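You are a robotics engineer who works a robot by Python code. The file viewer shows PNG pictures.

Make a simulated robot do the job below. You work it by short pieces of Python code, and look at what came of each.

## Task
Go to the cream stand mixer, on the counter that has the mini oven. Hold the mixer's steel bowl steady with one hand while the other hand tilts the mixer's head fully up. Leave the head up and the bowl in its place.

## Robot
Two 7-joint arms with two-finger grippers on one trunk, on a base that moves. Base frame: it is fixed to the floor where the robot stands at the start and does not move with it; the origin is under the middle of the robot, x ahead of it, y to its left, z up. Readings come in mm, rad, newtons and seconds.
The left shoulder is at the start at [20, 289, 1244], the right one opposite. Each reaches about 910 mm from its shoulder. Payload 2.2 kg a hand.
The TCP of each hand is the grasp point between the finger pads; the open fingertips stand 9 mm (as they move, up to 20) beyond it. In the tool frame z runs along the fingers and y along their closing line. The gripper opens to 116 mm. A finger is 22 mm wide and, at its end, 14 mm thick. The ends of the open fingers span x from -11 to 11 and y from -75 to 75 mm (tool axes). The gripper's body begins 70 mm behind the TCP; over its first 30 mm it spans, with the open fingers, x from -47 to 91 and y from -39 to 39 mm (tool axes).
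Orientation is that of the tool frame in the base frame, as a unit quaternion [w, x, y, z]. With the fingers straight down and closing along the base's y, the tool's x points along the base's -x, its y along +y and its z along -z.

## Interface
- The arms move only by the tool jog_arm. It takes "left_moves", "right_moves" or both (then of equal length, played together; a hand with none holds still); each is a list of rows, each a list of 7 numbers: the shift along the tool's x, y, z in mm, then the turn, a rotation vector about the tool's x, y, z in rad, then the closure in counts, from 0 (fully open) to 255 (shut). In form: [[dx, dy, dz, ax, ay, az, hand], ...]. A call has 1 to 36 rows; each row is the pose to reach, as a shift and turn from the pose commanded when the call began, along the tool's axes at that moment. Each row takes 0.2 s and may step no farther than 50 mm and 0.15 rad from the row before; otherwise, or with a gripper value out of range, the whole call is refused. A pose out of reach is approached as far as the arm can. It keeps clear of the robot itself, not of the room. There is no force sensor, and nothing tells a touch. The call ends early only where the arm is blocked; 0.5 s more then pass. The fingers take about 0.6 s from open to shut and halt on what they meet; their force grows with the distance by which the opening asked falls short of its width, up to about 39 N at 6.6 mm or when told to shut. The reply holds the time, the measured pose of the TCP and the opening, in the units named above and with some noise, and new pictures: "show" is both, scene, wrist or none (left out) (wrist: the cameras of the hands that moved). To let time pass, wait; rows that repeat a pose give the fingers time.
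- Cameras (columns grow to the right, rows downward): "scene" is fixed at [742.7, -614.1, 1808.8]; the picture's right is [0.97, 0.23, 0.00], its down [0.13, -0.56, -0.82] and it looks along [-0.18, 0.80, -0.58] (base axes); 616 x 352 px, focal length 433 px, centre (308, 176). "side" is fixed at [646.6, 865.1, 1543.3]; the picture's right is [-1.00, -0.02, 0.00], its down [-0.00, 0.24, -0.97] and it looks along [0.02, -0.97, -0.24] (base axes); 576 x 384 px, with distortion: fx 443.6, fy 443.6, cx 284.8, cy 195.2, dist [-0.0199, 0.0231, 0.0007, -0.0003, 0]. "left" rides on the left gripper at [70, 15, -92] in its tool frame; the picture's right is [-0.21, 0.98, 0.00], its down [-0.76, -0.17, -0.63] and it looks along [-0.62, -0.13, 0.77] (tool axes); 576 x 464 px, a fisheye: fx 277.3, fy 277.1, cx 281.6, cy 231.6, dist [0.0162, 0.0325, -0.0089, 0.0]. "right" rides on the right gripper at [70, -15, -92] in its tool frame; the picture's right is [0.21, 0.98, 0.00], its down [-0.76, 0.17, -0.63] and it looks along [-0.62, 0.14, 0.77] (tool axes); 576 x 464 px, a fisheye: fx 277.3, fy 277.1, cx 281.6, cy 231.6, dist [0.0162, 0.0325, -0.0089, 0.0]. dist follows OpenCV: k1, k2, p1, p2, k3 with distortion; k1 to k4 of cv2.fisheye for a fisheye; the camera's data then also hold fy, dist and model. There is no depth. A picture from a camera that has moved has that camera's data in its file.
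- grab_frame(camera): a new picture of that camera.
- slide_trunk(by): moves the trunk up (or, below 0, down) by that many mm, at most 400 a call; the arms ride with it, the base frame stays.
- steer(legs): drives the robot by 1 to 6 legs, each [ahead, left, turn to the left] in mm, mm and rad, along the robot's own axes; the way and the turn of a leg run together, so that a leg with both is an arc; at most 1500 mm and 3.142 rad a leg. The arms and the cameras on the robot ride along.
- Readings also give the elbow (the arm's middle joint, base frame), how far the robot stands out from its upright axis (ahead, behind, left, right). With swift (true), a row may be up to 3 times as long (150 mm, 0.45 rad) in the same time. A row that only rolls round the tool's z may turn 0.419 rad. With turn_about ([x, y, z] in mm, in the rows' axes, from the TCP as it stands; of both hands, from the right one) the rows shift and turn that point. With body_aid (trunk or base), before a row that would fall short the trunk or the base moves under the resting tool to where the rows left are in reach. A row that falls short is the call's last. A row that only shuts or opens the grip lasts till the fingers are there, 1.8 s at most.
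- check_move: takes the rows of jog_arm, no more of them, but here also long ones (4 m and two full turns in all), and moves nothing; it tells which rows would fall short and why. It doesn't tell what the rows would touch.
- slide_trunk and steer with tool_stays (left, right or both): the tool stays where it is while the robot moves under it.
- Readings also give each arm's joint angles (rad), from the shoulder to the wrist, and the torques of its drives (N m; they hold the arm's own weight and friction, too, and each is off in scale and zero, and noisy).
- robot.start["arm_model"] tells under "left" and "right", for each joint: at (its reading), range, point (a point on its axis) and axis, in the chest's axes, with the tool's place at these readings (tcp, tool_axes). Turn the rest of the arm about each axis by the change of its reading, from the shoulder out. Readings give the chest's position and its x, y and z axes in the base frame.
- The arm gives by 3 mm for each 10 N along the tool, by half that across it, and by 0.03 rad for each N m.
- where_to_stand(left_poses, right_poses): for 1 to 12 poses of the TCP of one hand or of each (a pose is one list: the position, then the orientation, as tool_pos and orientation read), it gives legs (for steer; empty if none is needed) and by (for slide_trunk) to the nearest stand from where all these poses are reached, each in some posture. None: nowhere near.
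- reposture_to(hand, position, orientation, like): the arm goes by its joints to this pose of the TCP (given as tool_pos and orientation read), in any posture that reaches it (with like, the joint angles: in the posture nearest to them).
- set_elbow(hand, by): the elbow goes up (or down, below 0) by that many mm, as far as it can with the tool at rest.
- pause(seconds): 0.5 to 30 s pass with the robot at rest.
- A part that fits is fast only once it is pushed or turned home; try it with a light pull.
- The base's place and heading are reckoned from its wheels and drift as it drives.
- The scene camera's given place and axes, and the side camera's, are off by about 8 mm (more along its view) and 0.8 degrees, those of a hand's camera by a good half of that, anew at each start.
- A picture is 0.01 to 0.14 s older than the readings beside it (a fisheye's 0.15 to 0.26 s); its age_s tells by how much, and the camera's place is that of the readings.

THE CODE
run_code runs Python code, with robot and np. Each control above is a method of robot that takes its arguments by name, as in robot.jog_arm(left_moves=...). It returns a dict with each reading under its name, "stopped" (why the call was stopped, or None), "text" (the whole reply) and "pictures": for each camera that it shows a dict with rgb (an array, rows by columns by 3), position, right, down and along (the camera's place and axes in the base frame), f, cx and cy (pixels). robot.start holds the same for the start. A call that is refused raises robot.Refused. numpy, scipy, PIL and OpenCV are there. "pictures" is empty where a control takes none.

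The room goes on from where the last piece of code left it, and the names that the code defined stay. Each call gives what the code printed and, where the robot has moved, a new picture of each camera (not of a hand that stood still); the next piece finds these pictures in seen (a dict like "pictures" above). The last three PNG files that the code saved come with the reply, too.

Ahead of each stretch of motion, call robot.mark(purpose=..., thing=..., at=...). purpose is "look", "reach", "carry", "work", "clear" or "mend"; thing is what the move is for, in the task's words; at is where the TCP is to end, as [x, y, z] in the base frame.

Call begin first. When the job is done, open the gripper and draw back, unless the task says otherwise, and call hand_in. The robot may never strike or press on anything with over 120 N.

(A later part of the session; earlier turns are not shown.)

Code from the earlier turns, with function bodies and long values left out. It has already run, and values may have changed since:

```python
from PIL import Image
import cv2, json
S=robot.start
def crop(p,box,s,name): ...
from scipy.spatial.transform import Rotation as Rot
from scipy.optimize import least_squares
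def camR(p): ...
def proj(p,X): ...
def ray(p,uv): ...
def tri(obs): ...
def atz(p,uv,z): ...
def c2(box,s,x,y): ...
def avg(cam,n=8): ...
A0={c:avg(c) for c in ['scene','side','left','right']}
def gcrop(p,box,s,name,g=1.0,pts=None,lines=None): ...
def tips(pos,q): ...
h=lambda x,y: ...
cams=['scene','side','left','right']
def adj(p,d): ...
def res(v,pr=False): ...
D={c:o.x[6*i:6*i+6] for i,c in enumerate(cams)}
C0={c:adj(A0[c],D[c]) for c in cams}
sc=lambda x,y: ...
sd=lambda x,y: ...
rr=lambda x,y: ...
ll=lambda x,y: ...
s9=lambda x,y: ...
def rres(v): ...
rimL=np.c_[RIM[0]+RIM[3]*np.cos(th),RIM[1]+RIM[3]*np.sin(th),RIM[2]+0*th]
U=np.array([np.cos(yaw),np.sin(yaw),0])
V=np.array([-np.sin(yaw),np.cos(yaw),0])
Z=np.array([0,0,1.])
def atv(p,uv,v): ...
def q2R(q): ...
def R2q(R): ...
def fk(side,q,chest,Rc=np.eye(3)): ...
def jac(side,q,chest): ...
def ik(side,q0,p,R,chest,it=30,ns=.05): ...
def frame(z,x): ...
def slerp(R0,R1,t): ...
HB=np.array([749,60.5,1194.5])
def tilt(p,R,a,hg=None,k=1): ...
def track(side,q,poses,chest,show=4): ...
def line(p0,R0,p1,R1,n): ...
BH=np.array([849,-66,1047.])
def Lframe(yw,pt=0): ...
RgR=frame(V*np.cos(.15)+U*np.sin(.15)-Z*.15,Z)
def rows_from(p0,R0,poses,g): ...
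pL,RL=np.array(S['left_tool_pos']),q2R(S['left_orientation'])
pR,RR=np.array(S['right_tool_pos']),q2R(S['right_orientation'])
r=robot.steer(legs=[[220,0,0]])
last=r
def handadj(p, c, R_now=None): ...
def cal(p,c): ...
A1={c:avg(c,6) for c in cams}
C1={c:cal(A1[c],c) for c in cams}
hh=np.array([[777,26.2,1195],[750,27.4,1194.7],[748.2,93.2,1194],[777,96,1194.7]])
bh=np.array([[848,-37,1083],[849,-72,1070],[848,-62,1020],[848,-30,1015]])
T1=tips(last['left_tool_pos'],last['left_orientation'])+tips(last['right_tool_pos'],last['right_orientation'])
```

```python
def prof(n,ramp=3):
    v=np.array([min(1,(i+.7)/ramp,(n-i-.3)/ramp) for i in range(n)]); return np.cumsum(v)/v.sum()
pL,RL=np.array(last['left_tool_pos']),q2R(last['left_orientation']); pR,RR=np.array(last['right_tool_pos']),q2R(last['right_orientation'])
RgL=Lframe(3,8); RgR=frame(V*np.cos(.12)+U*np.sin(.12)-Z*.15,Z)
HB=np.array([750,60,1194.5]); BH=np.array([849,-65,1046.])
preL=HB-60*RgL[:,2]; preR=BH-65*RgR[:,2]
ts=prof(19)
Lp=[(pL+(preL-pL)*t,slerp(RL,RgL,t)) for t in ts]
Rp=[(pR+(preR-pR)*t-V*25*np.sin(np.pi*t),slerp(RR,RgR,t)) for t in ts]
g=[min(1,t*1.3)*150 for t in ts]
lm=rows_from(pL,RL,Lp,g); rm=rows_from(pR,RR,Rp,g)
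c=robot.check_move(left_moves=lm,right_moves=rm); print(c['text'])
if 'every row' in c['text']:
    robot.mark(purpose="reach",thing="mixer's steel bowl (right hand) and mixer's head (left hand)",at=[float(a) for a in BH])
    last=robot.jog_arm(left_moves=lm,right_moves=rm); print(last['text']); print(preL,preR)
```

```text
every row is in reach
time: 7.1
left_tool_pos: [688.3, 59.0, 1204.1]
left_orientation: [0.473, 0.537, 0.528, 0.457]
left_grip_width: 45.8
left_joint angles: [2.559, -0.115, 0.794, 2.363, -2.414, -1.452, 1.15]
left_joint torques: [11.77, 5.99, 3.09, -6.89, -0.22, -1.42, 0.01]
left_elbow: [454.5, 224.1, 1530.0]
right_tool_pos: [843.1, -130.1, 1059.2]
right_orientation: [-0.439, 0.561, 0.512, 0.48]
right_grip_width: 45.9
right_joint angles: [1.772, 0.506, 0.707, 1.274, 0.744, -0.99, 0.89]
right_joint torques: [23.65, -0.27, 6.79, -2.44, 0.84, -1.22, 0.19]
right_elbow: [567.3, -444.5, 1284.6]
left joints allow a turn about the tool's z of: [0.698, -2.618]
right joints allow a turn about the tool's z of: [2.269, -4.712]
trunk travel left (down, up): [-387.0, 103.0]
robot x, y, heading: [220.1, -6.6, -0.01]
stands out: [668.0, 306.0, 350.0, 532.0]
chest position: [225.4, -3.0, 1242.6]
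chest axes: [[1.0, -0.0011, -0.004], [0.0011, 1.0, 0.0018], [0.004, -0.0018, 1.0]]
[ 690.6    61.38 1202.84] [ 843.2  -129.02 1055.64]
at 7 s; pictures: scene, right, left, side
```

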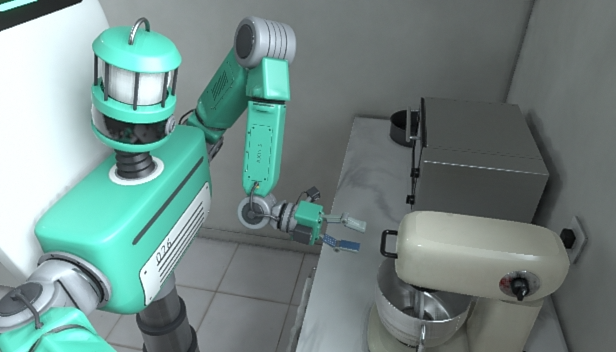

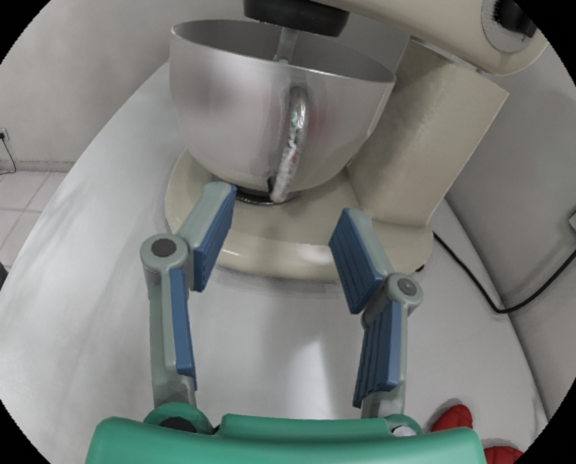

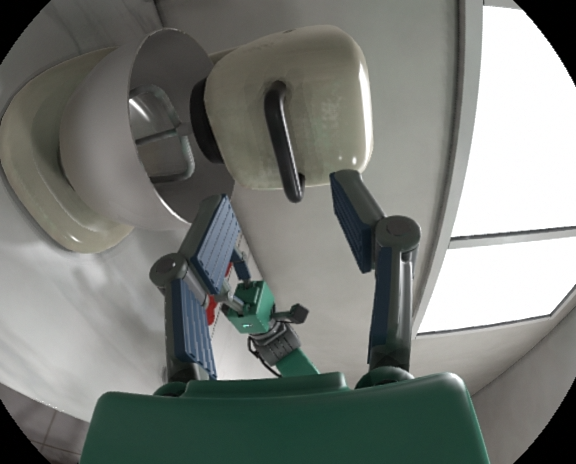

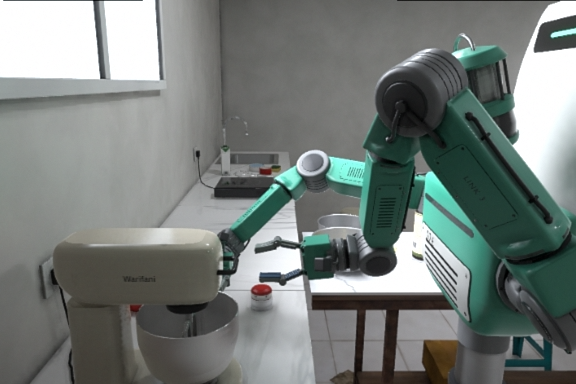

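```python
A2={c:avg(c,5) for c in cams}; C2={c:cal(A2[c],c) for c in cams}
def padlines(r,side,w=None):
    p,R=np.array(r[side+'_tool_pos']),q2R(r[side+'_orientation']); w=r[side+'_grip_width']/2
    return [np.array([p+R@np.array(a) for a in [(-11,s*w,-15),(-11,s*w,18),(11,s*w,18),(11,s*w,-15)]]) for s in(-1,1)]
gcrop(C2['right'],(150,0,420,270),4,'a.png',.8,lines=[rimL]+padlines(last,'right'),pts=np.r_[bh,[BH]])
gcrop(C2['left'],(150,10,420,280),4,'b.png',.7,lines=[rimL]+padlines(last,'left'),pts=np.r_[hh,[HB]])
gcrop(C2['side'],(190,210,340,310),7,'c.png',.7,lines=padlines(last,'left'),pts=np.r_[hh,[HB]])
```

```text
at 7 s; pictures: a.png, b.png, c.png
```

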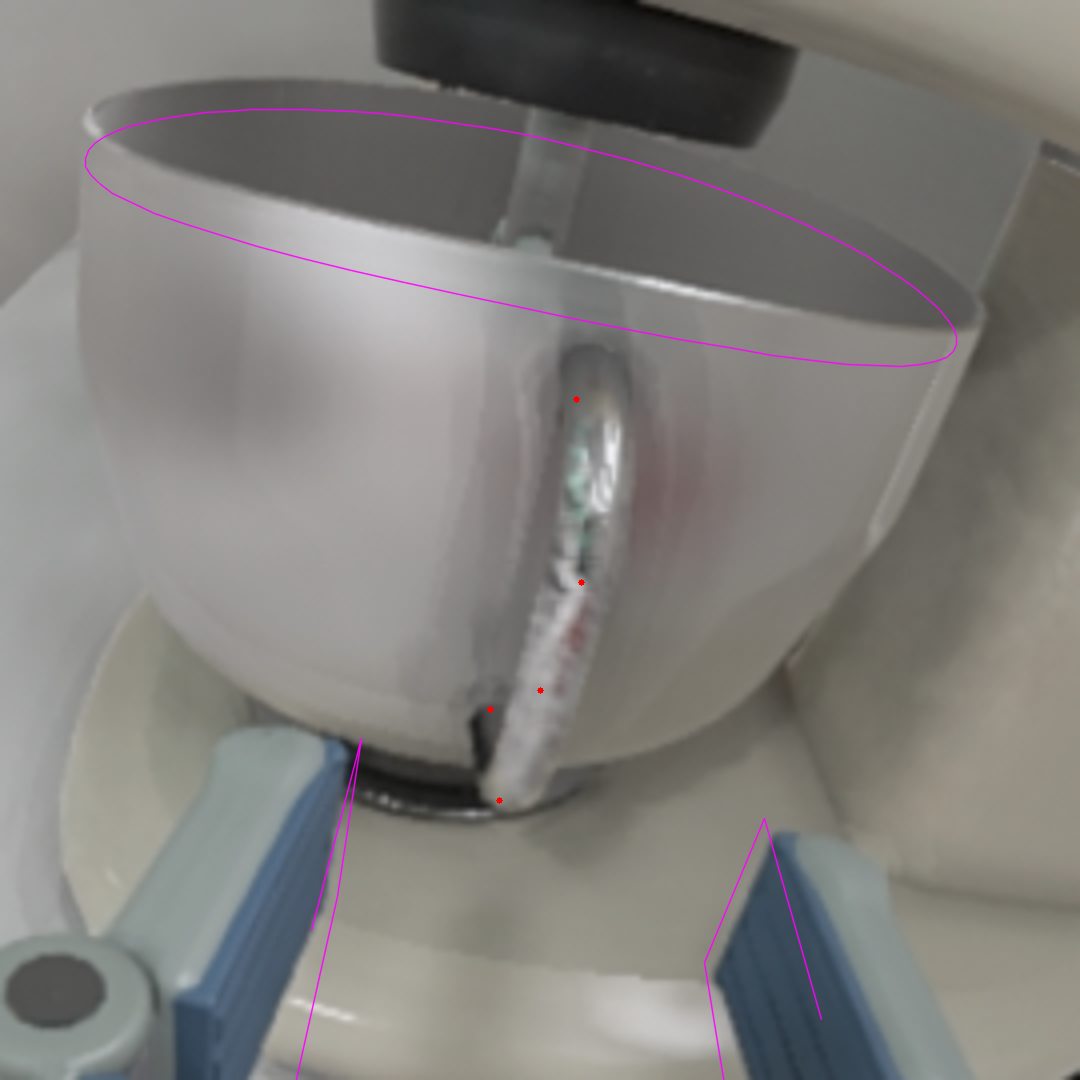

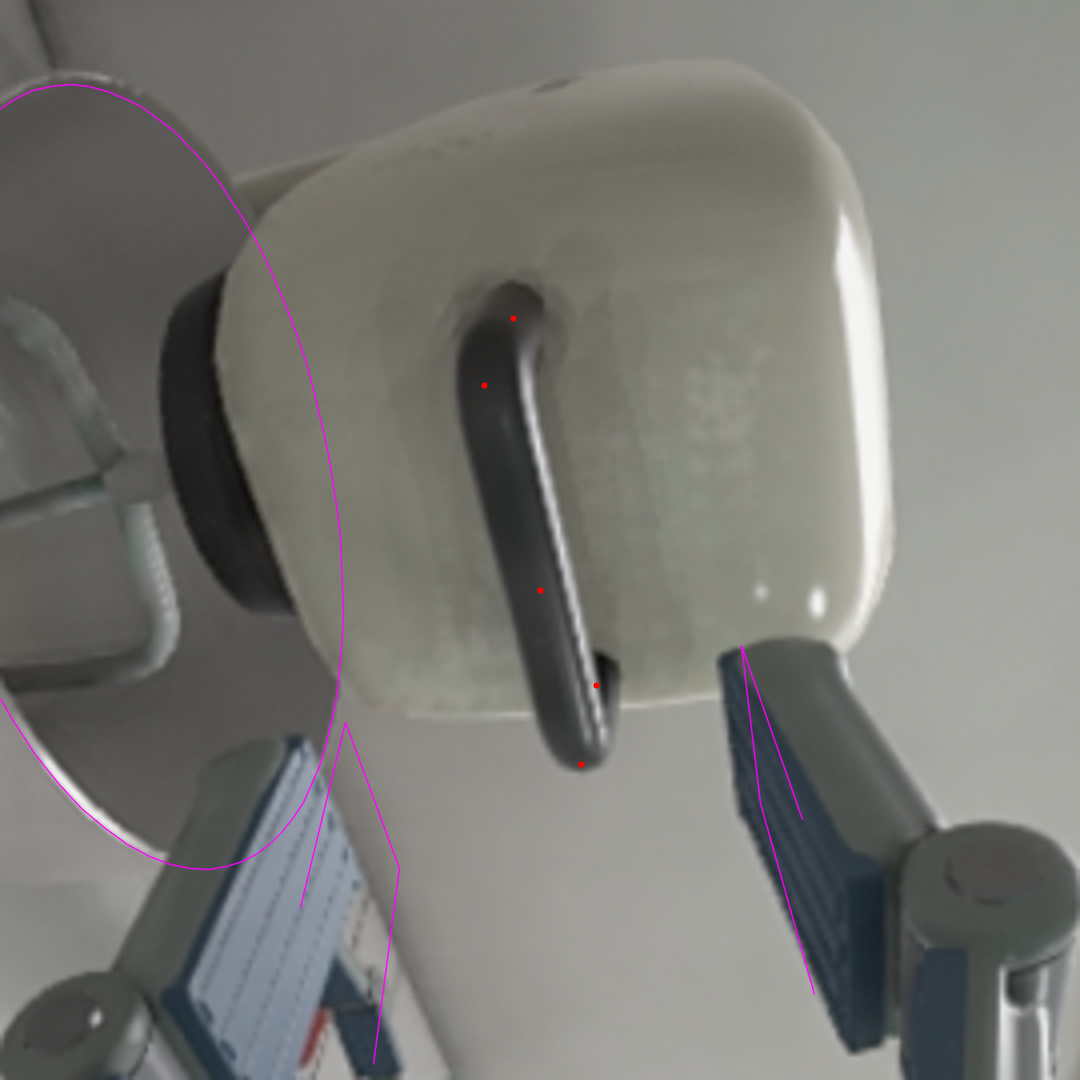

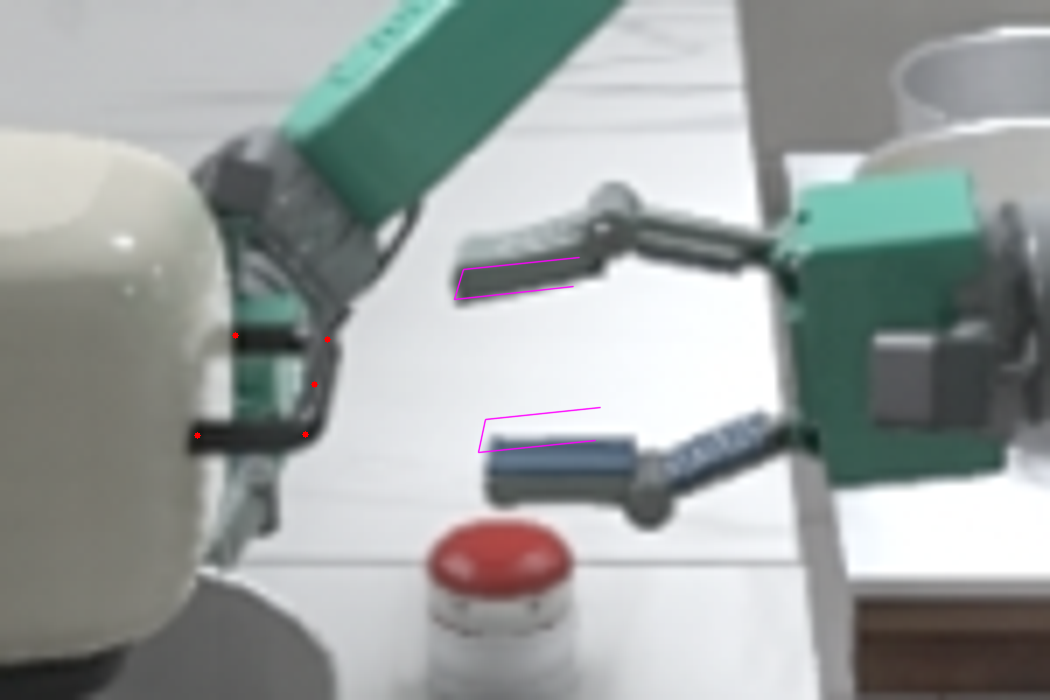

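```python
r2=lambda x,y:c2((150,0),4,x,y)
rimpx=[r2(*a) for a in [(86,122),(130,92),(200,80),(290,78),(380,84),(200,179),(330,214),(470,243),(670,286),(800,313),(920,329),(982,312),(940,262),(860,208)]]
tt=np.linspace(0,2*np.pi,1441)
for nm,p in [('raw',A2['right']),('cal',C2['right'])]:
    def f(v):
        L=proj(p,np.c_[v[0]+99.5*np.cos(tt),v[1]+99.5*np.sin(tt),v[2]+0*tt]); return [np.linalg.norm(L-u,axis=1).min() for u in np.array(rimpx)]
    o=least_squares(f,[845,63,1100],diff_step=1e-3,x_scale=1); o=least_squares(f,o.x,diff_step=3e-4); print(nm,o.x,np.array(f(o.x)))
    for n,a,b in [('top corner',r2(585,560),(C1['right'],c2((265,135),9,122,462))),('low corner',r2(512,785),(C1['right'],c2((265,135),9,150,385))),('top root',r2(596,372),(C1['right'],c2((265,135),9,245,528)))]:
        print('  ',n,tri([(p,a),b,(C0['right'],{'top corner':c2((240,220),11,235,365),'low corner':c2((240,220),11,275,262),'top root':c2((240,220),11,365,452)}[n])]))
    o_,d_=ray(p,r2(548,680)); print('  mid ray',[o_+d_*(y-o_[1])/d_[1] for y in(-70,-65,-60)])
gcrop(A2['right'],(150,0,420,270),4,'a.png',.8,lines=[rimL]+padlines(last,'right'),pts=np.r_[bh,[BH]])
gcrop(C2['left'],(190,220,320,360),7,'b.png',.7,lines=padlines(last,'right'),pts=np.r_[bh,[BH]])
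```

```text
raw [ 848.24   53.76 1101.82] [0.31 0.11 0.25 0.06 0.21 0.17 0.45 0.15 0.25 0.42 0.35 0.13 0.23 1.36]
   top corner (array([ 850.08,  -69.85, 1063.83]), [2.7, 1.6, 1.2])
   low corner (array([ 851.77,  -62.33, 1015.01]), [0.7, 2.2, 2.1])
   top root (array([ 852.25,  -35.82, 1082.27]), [1.1, 2.3, 1.6])
  mid ray [array([ 851.72,  -70.  , 1043.51]), array([ 852.87,  -65.  , 1040.01]), array([ 854.02,  -60.  , 1036.51])]
cal [ 845.74   61.4  1104.14] [0.03 0.1  0.33 0.29 0.18 0.12 0.62 0.25 0.16 0.24 0.05 0.43 0.27 1.95]
   top corner (array([ 846.35,  -70.25, 1069.79]), [3.7, 1.2, 2.6])
   low corner (array([ 847.61,  -62.64, 1022.84]), [2.1, 2.2, 0.7])
   top root (array([ 848.84,  -36.51, 1087.08]), [1.4, 1.9, 1.3])
  mid ray [array([ 848.72,  -70.  , 1051.58]), array([ 849.83,  -65.  , 1048.12]), array([ 850.94,  -60.  , 1044.66])]
at 7 s; pictures: a.png, b.png
```

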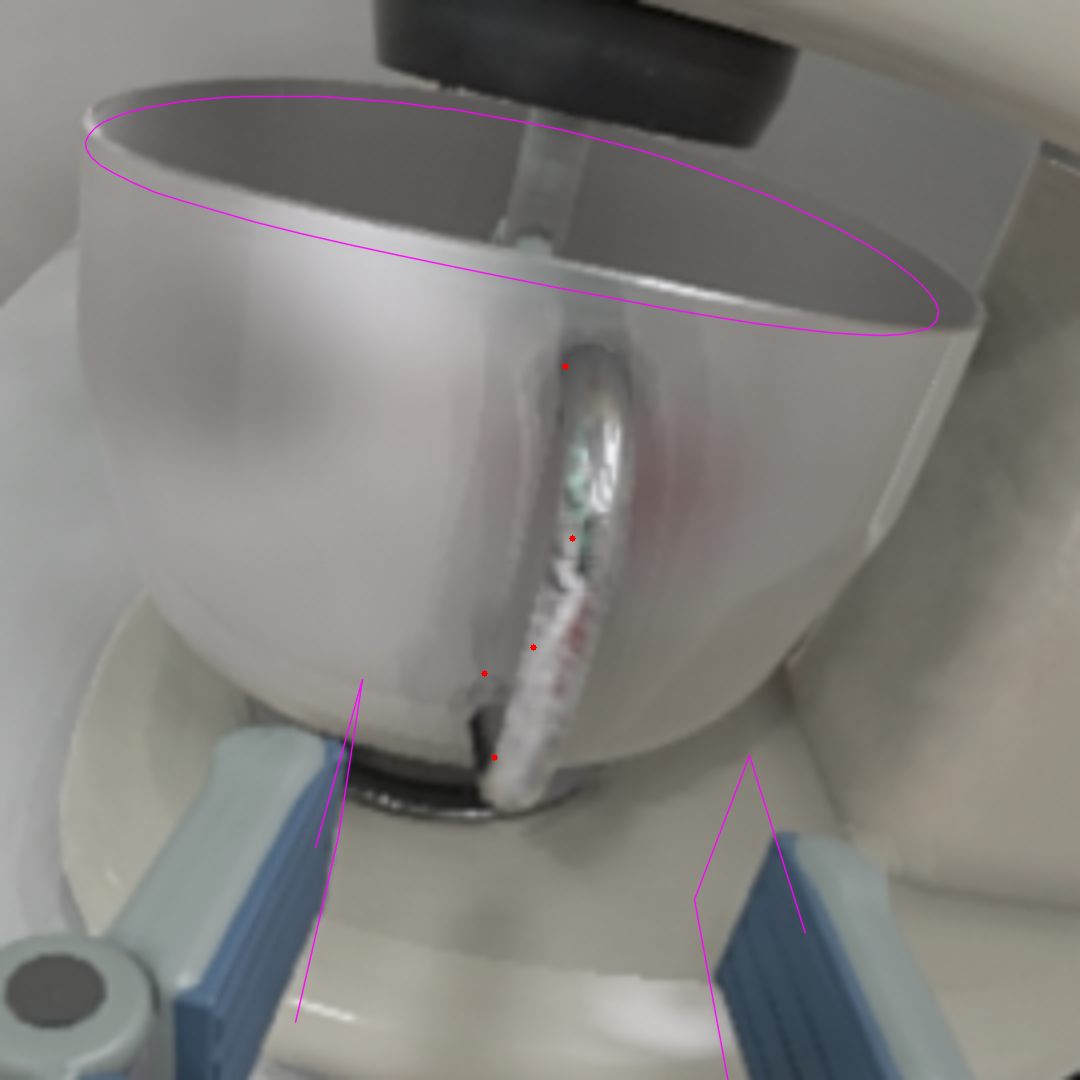

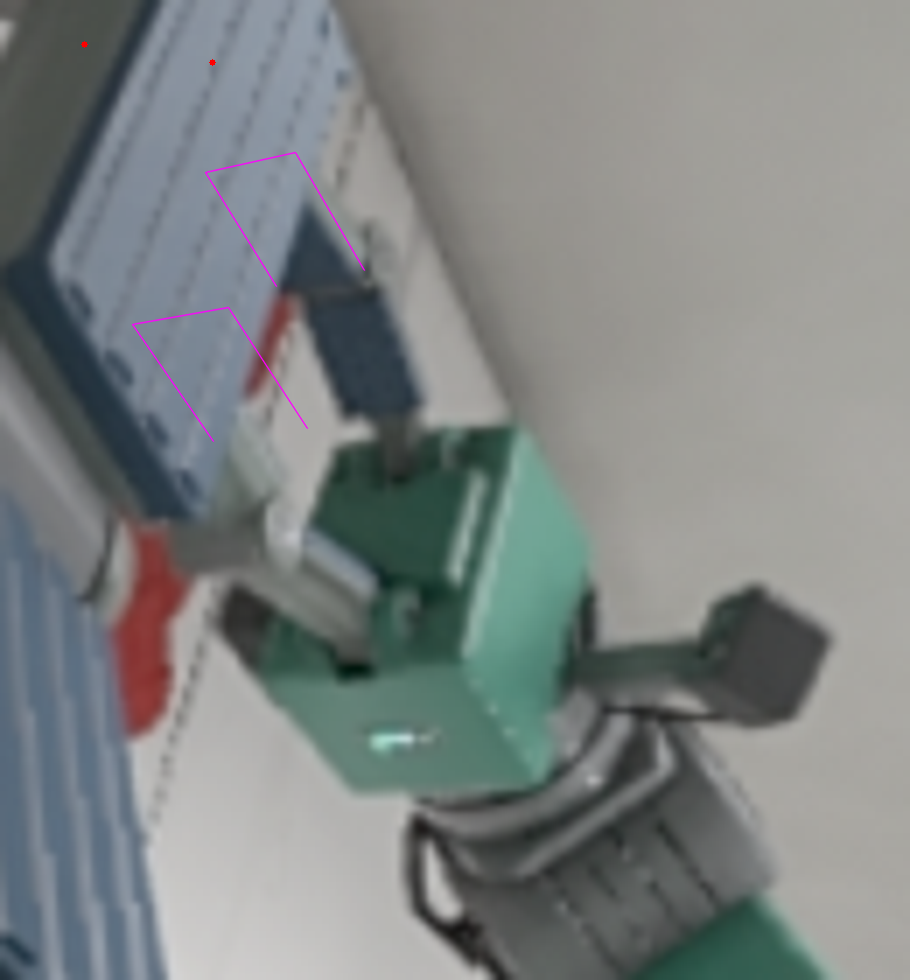

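```python
def pose(r,s): return np.array(r[s+'_tool_pos']),q2R(r[s+'_orientation'])
BH=np.array([849.5,-66,1047.]); HB=np.array([749.5,60.5,1194.])
pL,RL=pose(last,'left'); pR,RR=pose(last,'right')
ts=prof(5,2)
lm=rows_from(pL,RL,[(pL+(HB-1*RL[:,2]-pL)*t,RL) for t in ts],[150+35*t for t in ts])
rm=rows_from(pR,RR,[(pR+(BH-pR)*t,RR) for t in ts],[150+35*t for t in ts])
robot.mark(purpose="reach",thing="handles of the mixer's steel bowl (right hand) and head (left hand)",at=[float(a) for a in BH])
last=robot.jog_arm(left_moves=lm,right_moves=rm); print(last['text'])
A3={c:avg(c,4) for c in cams}; C3={c:cal(A3[c],c) for c in cams}
gcrop(C3['right'],(150,60,420,330),4,'a.png',.8,lines=padlines(last,'right'),pts=np.r_[bh,[BH]])
gcrop(C3['left'],(150,60,420,330),4,'b.png',.7,lines=padlines(last,'left'),pts=np.r_[hh,[HB]])
gcrop(C3['side'],(190,210,340,310),7,'c.png',.7,lines=padlines(last,'left'),pts=np.r_[hh,[HB]])
```

```text
time: 9.6
left_tool_pos: [748.2, 59.2, 1192.9]
left_orientation: [0.47, 0.538, 0.529, 0.458]
left_grip_width: 29.8
left_joint angles: [2.48, -0.101, 0.693, 2.208, -2.51, -1.349, 1.1]
left_joint torques: [13.62, 5.52, 3.63, -7.46, -0.18, -1.42, 0.08]
left_elbow: [480.4, 228.5, 1513.4]
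right_tool_pos: [847.5, -66.3, 1045.5]
right_orientation: [-0.441, 0.559, 0.509, 0.483]
right_grip_width: 45.5
right_joint angles: [1.71, 0.4, 0.768, 1.239, 0.799, -0.906, 0.86]
right_joint torques: [23.75, 0.07, 6.79, -2.85, 0.95, -1.16, 0.2]
right_elbow: [580.3, -412.8, 1267.3]
left joints allow a turn about the tool's z of: [0.698, -2.618]
right joints allow a turn about the tool's z of: [2.269, -4.712]
trunk travel left (down, up): [-387.0, 103.0]
robot x, y, heading: [220.0, -6.7, -0.01]
stands out: [673.0, 306.0, 350.0, 496.0]
chest position: [225.9, -2.5, 1242.6]
chest axes: [[1.0, -0.0011, -0.0045], [0.0011, 1.0, 0.0014], [0.0045, -0.0014, 1.0]]
at 10 s; pictures: scene, right, left, side, a.png, b.png, c.png
```

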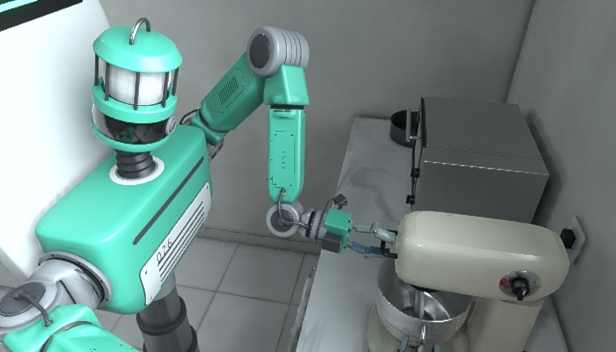

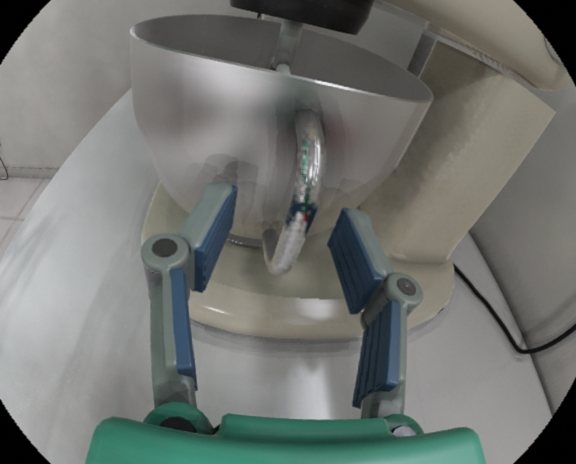

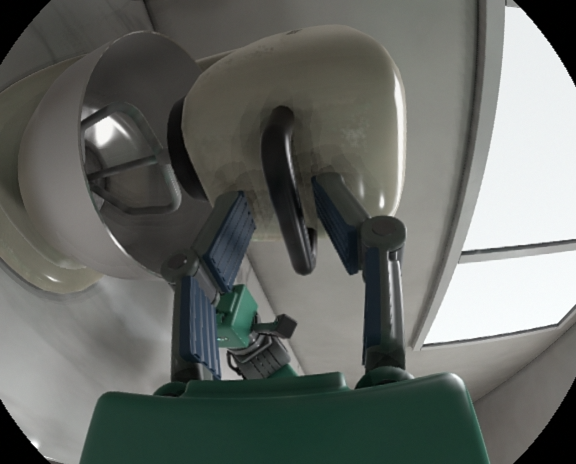

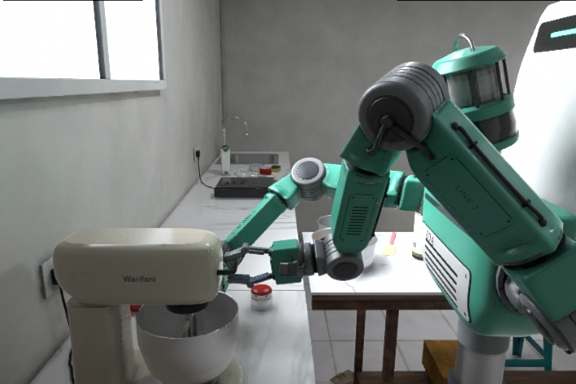

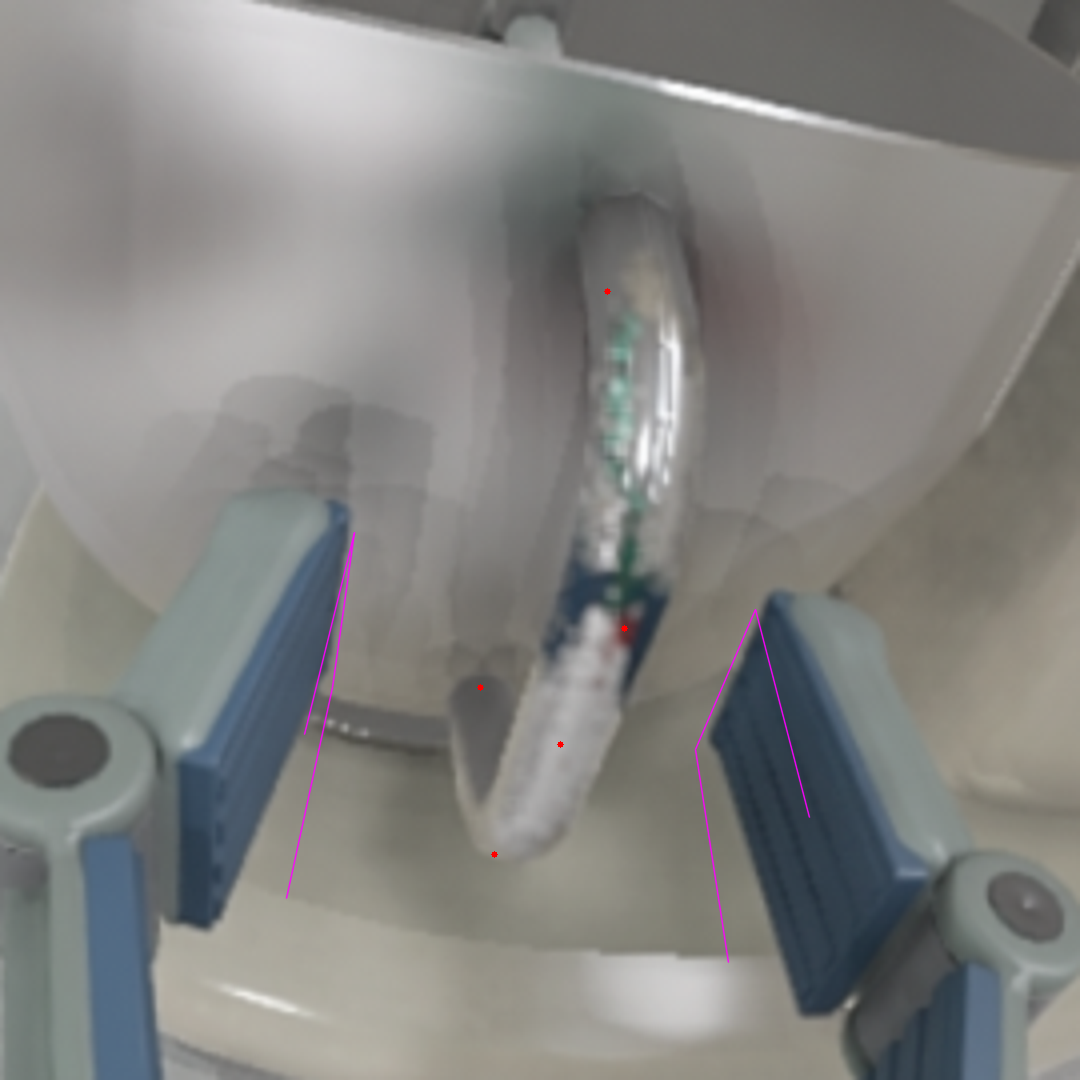

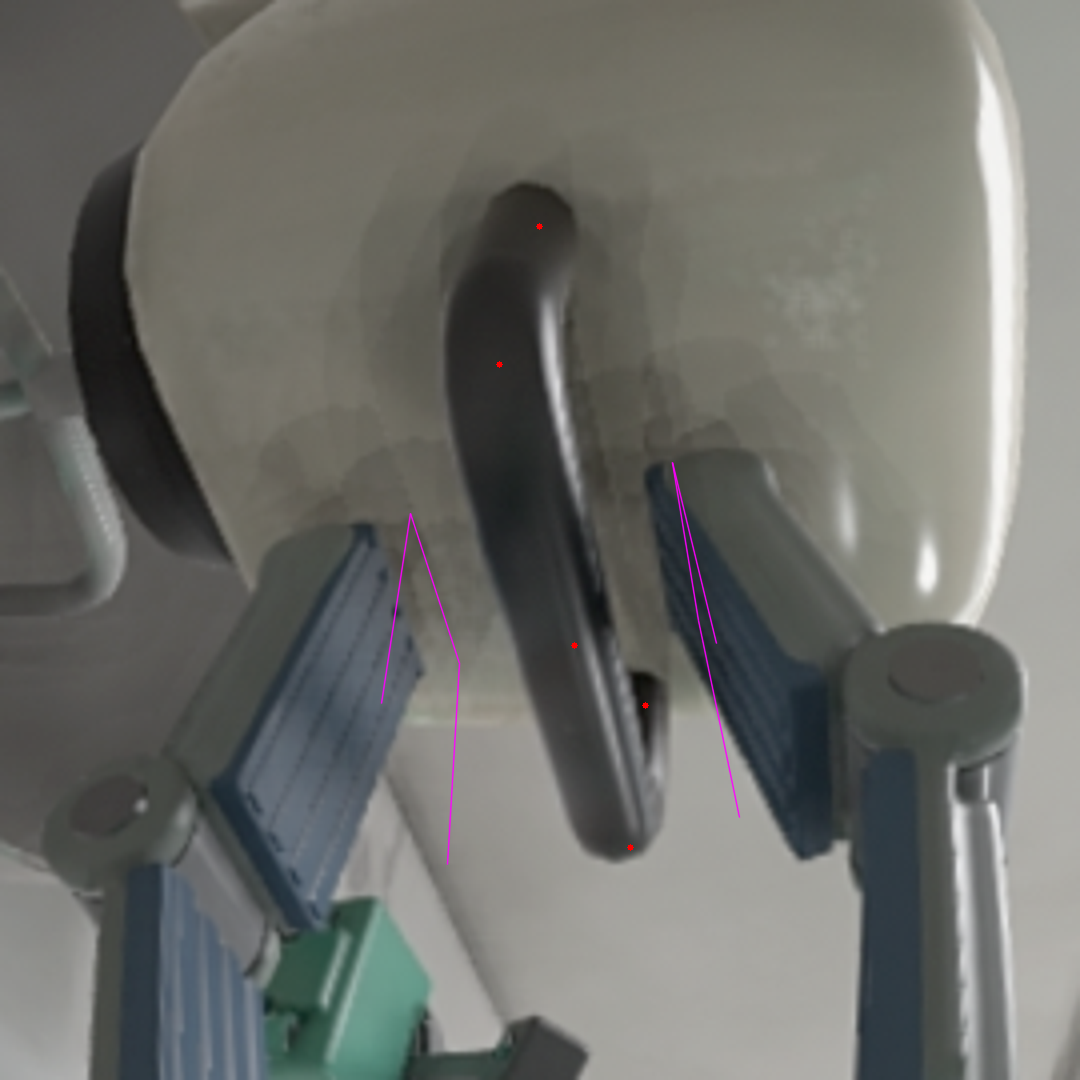

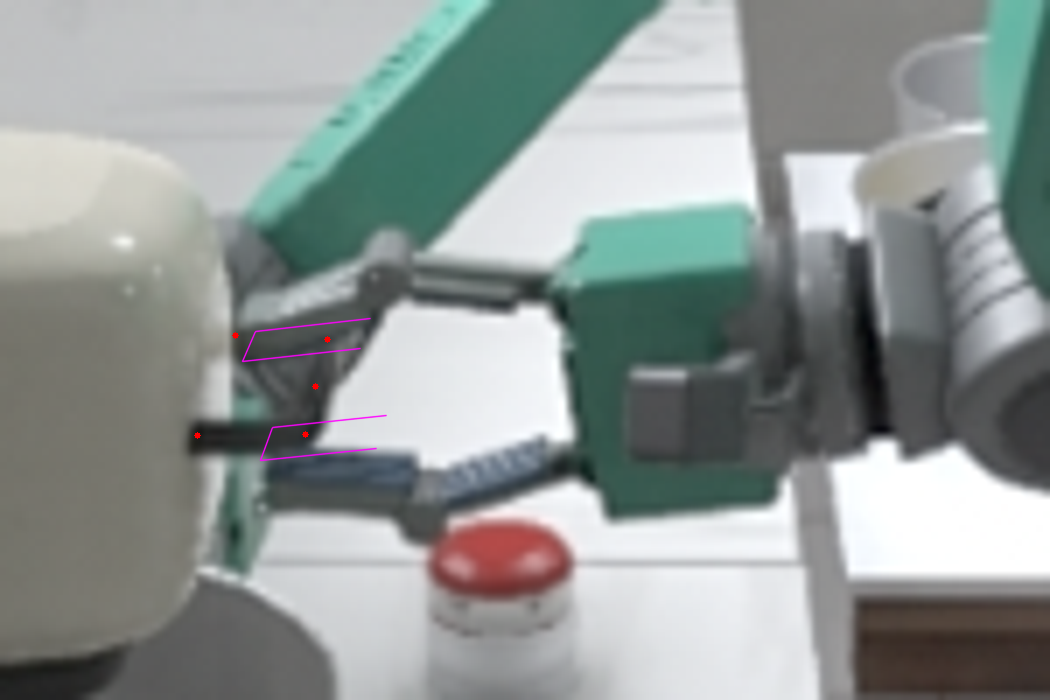

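```python
r=robot.grab_frame(camera='scene'); print(r['text']); print(rm)
gcrop(C3['scene'],(380,292,470,352),10,'a.png',.8,lines=padlines(last,'right')+[rimL],pts=np.r_[bh,[BH]])
for n,a,b in [('low corner',c2((150,60),4,520,825),r2(512,785)),('low root',c2((150,60),4,480,690),r2(492,722)),('top root',c2((150,60),4,632,235),r2(596,372))]:
    print(n,tri([(C3['right'],a),(C2['right'],b)]))
p,R=pose(last,'right')
o_,d_=ray(C3['right'],c2((150,60),4,577,710)); 
for y in(-70,-66,-62): X=o_+d_*(y-o_[1])/d_[1]; print(X,R.T@(X-p))
```

```text
taken
[[-0.2213869111814576, 0.06187258974563781, 6.745297542989121, 0.0, 0.0, 0.0, 154], [-0.7590408383363901, 0.21213459341371105, 23.126734433105575, 0.0, 0.0, 0.0, 162], [-1.3915748702835706, 0.38891342125847145, 42.39901312736024, 0.0, 0.0, 0.0, 173], [-1.9292287974385027, 0.5391754249265446, 58.7804500174767, 0.0, 0.0, 0.0, 181], [-2.15061570861996, 0.6010480146721825, 65.52574756046582, 0.0, 0.0, 0.0, 185]]
low corner (array([ 851.02,  -57.11, 1019.69]), [0.5, 0.5])
low root (array([ 850.09,  -22.49, 1006.25]), [0.3, 0.3])
top root (array([ 853.19,  -19.4 , 1082.11]), [0.0, 0.0])
[ 848.45  -70.   1056.91] [10.77  1.27 -5.2 ]
[ 849.92  -66.   1052.44] [ 6.95  2.37 -0.48]
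[ 851.39  -62.   1047.98] [3.13 3.48 4.23]
at 10 s; pictures: a.png
```

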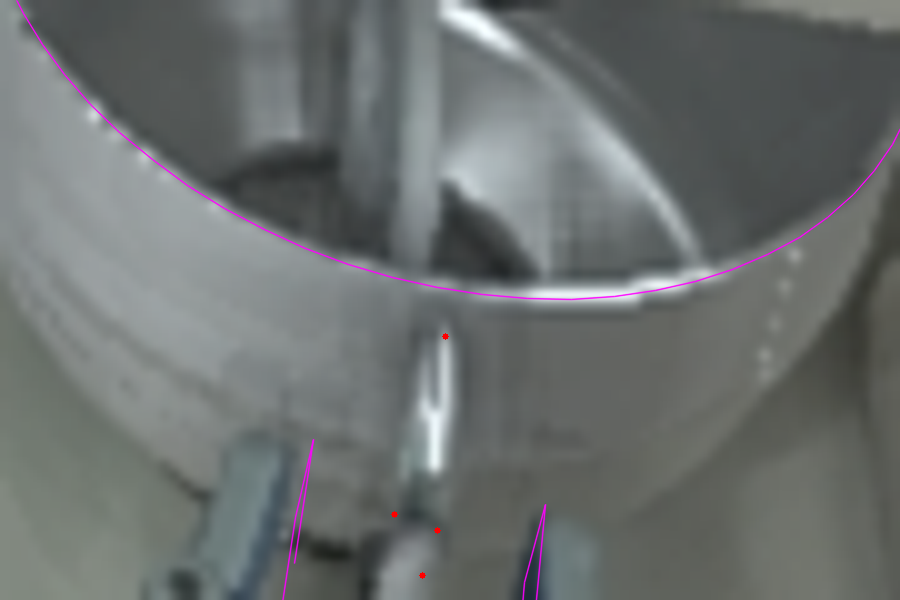

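```python
robot.mark(purpose="reach",thing="handles of the mixer's steel bowl (right hand) and head (left hand)",at=[850.5,-63.5,1045])
rm=[[0,2.8,3,0,0,0,255]]*6
lm=[[0,1.5,0,0,0,0,185]]*2+[[0,1.5,0,0,0,0,255]]*4
last=robot.jog_arm(left_moves=lm,right_moves=rm); print(last['text'])
```

```text
time: 11.5
left_tool_pos: [749.9, 60.7, 1197.8]
left_orientation: [0.472, 0.536, 0.529, 0.459]
left_grip_width: 1.5
left_joint angles: [2.487, -0.098, 0.693, 2.206, -2.51, -1.346, 1.096]
left_joint torques: [10.31, 4.66, 3.36, -3.79, 0.3, 0.43, -0.04]
left_elbow: [481.6, 232.0, 1516.8]
right_tool_pos: [849.7, -63.0, 1044.8]
right_orientation: [-0.438, 0.562, 0.51, 0.482]
right_grip_width: 0.2
right_joint angles: [1.709, 0.389, 0.764, 1.223, 0.798, -0.906, 0.869]
right_joint torques: [24.11, 0.51, 6.98, -2.38, 0.8, -1.05, 0.2]
right_elbow: [585.6, -408.6, 1268.7]
left joints allow a turn about the tool's z of: [0.698, -2.618]
right joints allow a turn about the tool's z of: [2.269, -4.712]
trunk travel left (down, up): [-387.0, 103.0]
robot x, y, heading: [220.0, -6.6, -0.01]
stands out: [672.0, 306.0, 350.0, 492.0]
chest position: [226.4, -1.9, 1242.7]
chest axes: [[1.0, -0.0011, -0.0042], [0.0011, 1.0, 0.0013], [0.0042, -0.0013, 1.0]]
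at 12 s; pictures: scene, right, left, side
```

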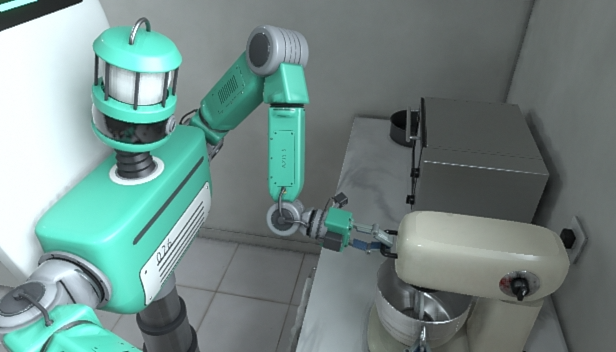

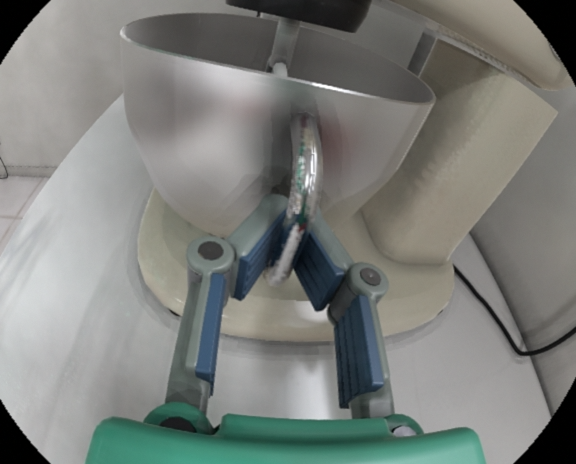

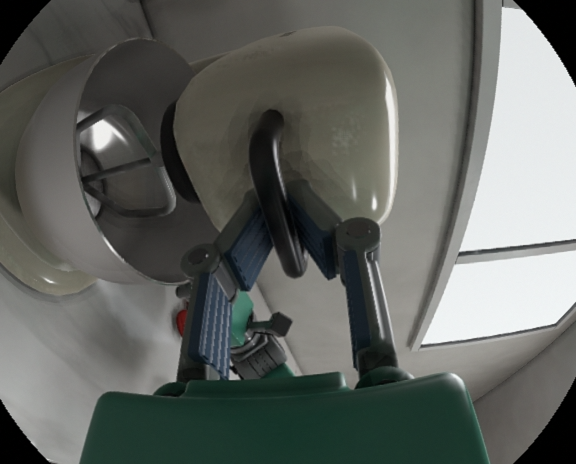

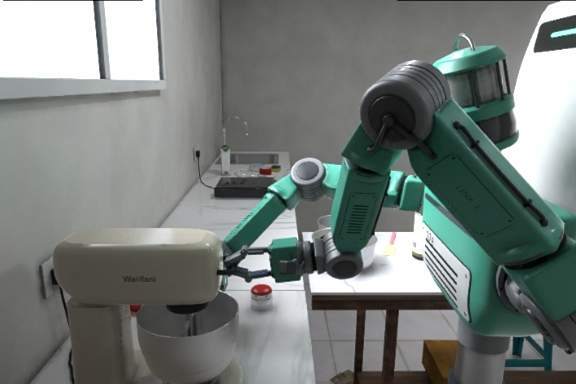

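```python
A4={c:avg(c,5) for c in cams}; C4={c:cal(A4[c],c) for c in cams}; G4=last
gcrop(C4['right'],(180,140,400,340),5,'a.png',.7)
gcrop(C4['left'],(170,120,390,320),5,'b.png',.55)
gcrop(C4['side'],(200,230,310,300),10,'c.png',.7,pts=np.r_[hh,[HB],[last['left_tool_pos']]])
```

```text
at 12 s; pictures: a.png, b.png, c.png
```

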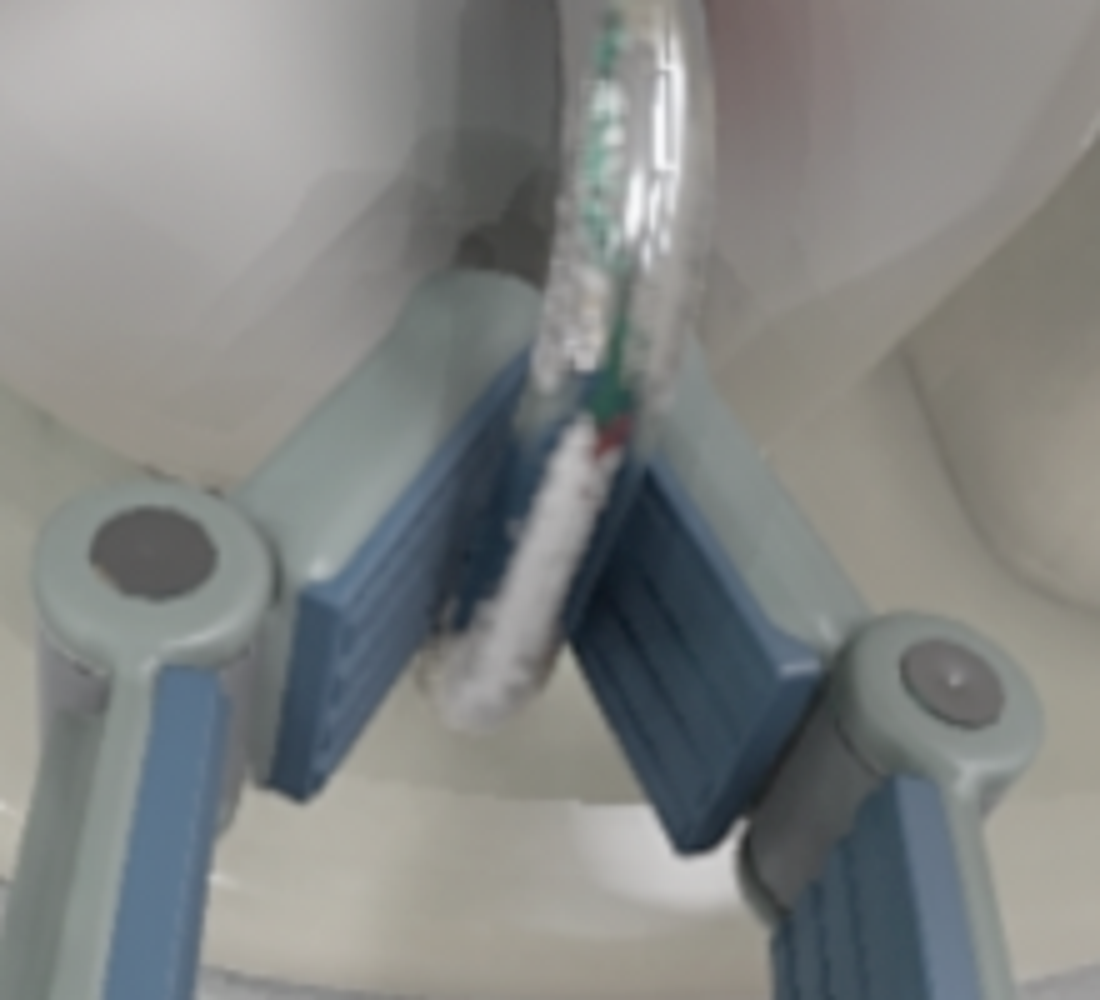

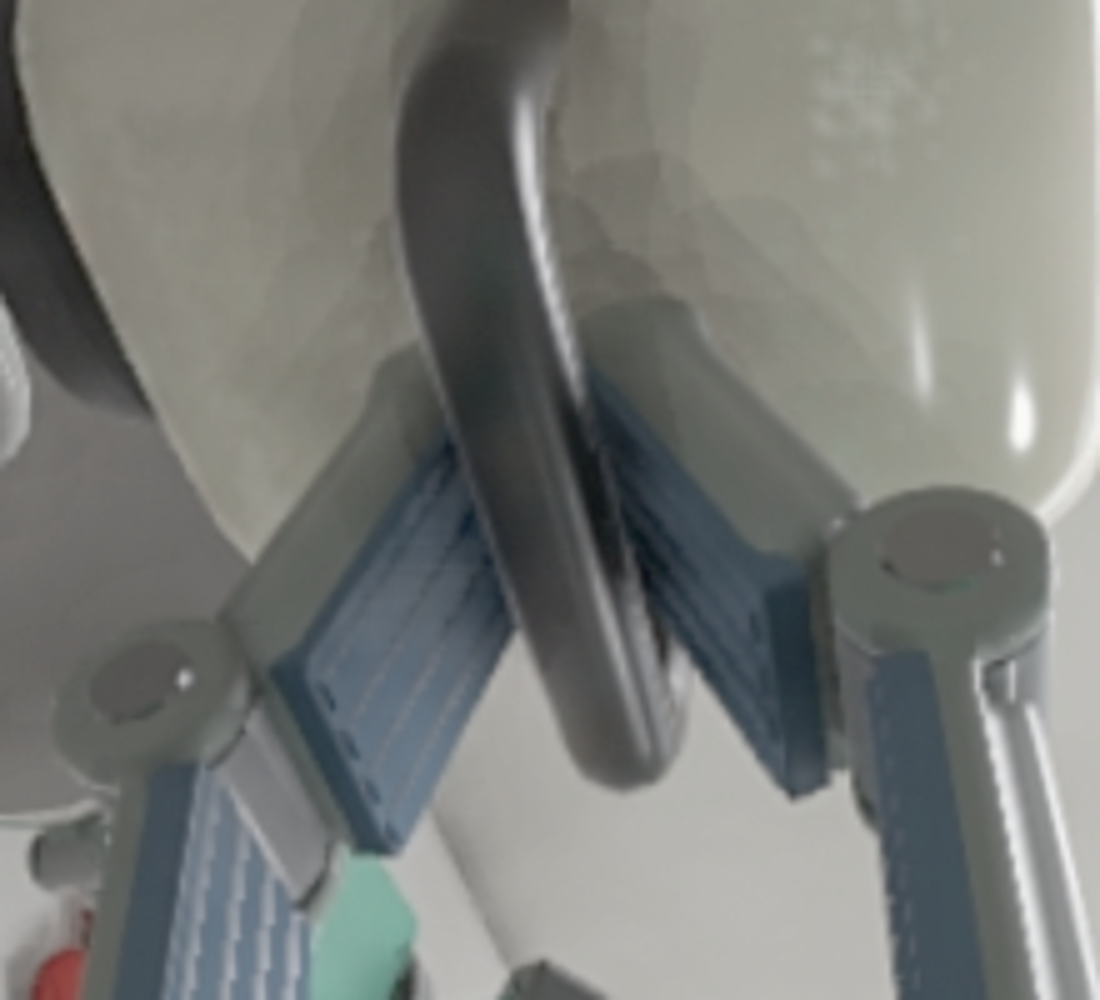

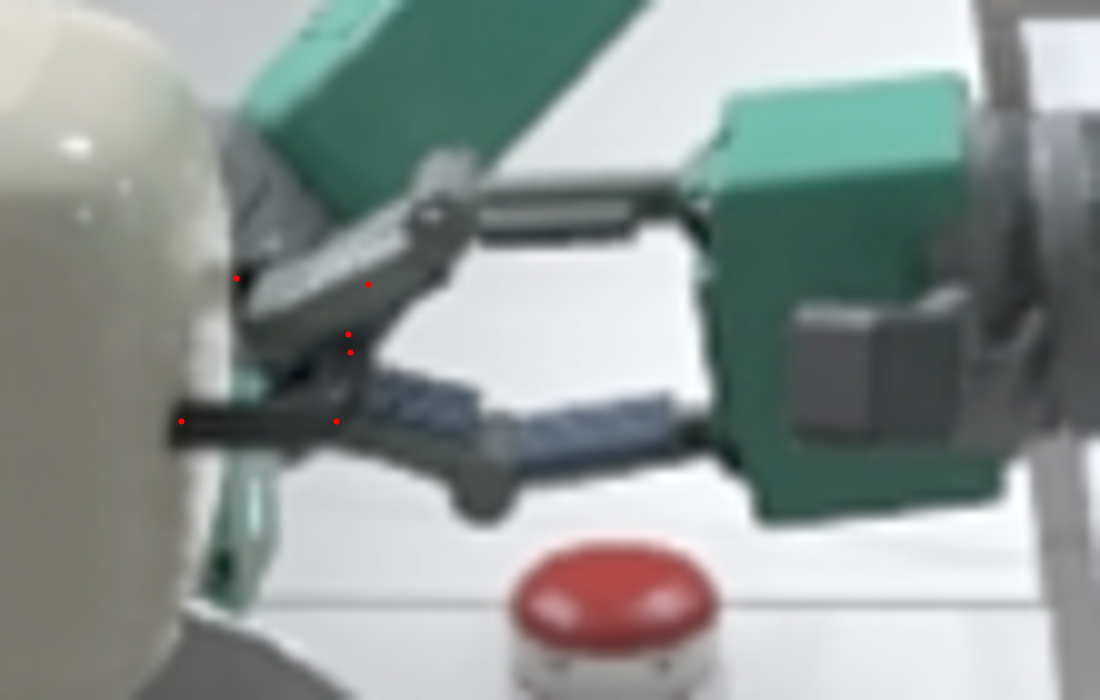

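```python
def attool(cam,r,side,uv,x=11):
    p,R=pose(r,side); o_,d_=ray(cam,uv); o_=R.T@(o_-p); d_=R.T@d_; return o_+d_*(x-o_[0])/d_[0]
for n,uv in [('L base',(333,607)),('L mid',(450,470)),('L far',(525,378)),('R base',(782,678)),('R mid',(700,555)),('R far',(650,482)),('L knuckle',(153,552)),('R knuckle',(952,684)),('L tip outer',(470,272))]:
    print('right',n,attool(C4['right'],G4,'right',c2((180,140),5,*uv)))
for n,uv in [('L base',(302,665)),('L far',(455,440)),('R base',(765,590)),('R far',(590,385)),('R tip outer',(650,298))]:
    print('left',n,attool(C4['left'],G4,'left',c2((170,120),5,*uv)))
for n,uv in [('L tip',(350,512)),('L base',(222,765)),('R tip',(768,598)),('R base',(897,880))]:
    print('right at 45',n,attool(C3['right'],{'right_tool_pos':[847.5,-66.3,1045.5],'right_orientation':[-0.441,0.559,0.509,0.483]},'right',c2((150,60),4,*uv)))
p,R=pose(G4,'right')
for uv in [((533,360),(690,395)),((490,600),(585,610))]:
    (o1,d1),(o2,d2)=[ray(C4['right'],c2((180,140),5,*u)) for u in uv]; ang=np.arccos(d1@d2); d=(d1+d2)/np.linalg.norm(d1+d2)
    print('ang',ang,[ (R.T@(o1+d*t-p),round(t*ang,1)) for t in (95,105,115,125,135)])
```

```text
right L base [ 11.   -12.67 -24.97]
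right L mid [11.   -5.98 -9.78]
right L far [11.   -0.59  3.06]
right R base [ 11.    16.64 -24.88]
right R mid [ 11.    12.   -14.15]
right R far [11.    8.83 -7.03]
right L knuckle [ 11.   -24.35 -23.01]
right R knuckle [ 11.    29.63 -23.13]
right L tip outer [11.   -5.46 17.24]
left L base [ 11.   -19.59 -24.71]
left L far [ 11.   -10.15  -1.1 ]
left R base [ 11.    11.62 -25.06]
left R far [11.    0.86  3.16]
left R tip outer [11.    6.53 15.62]
right at 45 L tip [ 11.   -23.79  21.9 ]
right at 45 L base [ 11.   -28.67 -20.34]
right at 45 R tip [11.   24.9  20.88]
right at 45 R base [ 11.    30.24 -21.42]
ang 0.11587506251792604 [(array([19.9 ,  3.43, -7.74]), np.float64(11.0)), (array([14.41,  5.33,  0.39]), np.float64(12.2)), (array([8.91, 7.24, 8.53]), np.float64(13.3)), (array([ 3.41,  9.15, 16.66]), np.float64(14.5)), (array([-2.08, 11.06, 24.79]), np.float64(15.6))]
ang 0.06876102683483017 [(array([  7.05,   1.24, -17.65]), np.float64(6.5)), (array([  0.2 ,   2.92, -10.56]), np.float64(7.2)), (array([-6.65,  4.6 , -3.48]), np.float64(7.9)), (array([-13.51,   6.28,   3.61]), np.float64(8.6)), (array([-20.36,   7.96,  10.7 ]), np.float64(9.3))]
at 12 s; pictures: none, as the robot has not moved
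```

```python
print(robot.grab_frame(camera='scene').keys())
def shift(a,b,box):
    A=cv2.cvtColor(a['rgb'],cv2.COLOR_RGB2GRAY).astype(np.float32); B=cv2.cvtColor(b['rgb'],cv2.COLOR_RGB2GRAY).astype(np.float32)
    x0,y0,x1,y1=box; W=np.array([[1,0,x0],[0,1,y0]],np.float32)
    cc,W=cv2.findTransformECC(A[y0:y1,x0:x1].copy(),B,W,cv2.MOTION_TRANSLATION,(3,100,1e-6),None,3); return round(cc,3),W[:,2]-[x0,y0]
BOX={'bowl front rim (scene)':('scene',(375,282,402,315)),'bowl handle root (scene)':('scene',(415,318,432,335)),'bowl side':('side',(135,320,240,375)),'column (side)':('side',(62,325,135,380)),'knob (scene)':('scene',(495,268,545,303))}
for n,(c,b) in BOX.items(): print(n,shift(A3[c],A4[c],b))
a=np.hstack([A3['scene']['rgb'][292:352,390:460],A4['scene']['rgb'][292:352,390:460]]); Image.fromarray(a).resize((140*9,60*9),Image.BICUBIC).save('a.png')
```

```text
dict_keys(['stopped', 'text', 'taken', 'pictures'])
bowl front rim (scene) (0.994, array([-0.25,  1.13]))
bowl handle root (scene) (0.957, array([0.15, 1.1 ]))
bowl side (0.995, array([ 0.47, -0.86]))
column (side) (0.999, array([0.  , 0.02]))
knob (scene) (1.0, array([ 0.01, -0.03]))
at 12 s; pictures: a.png
```

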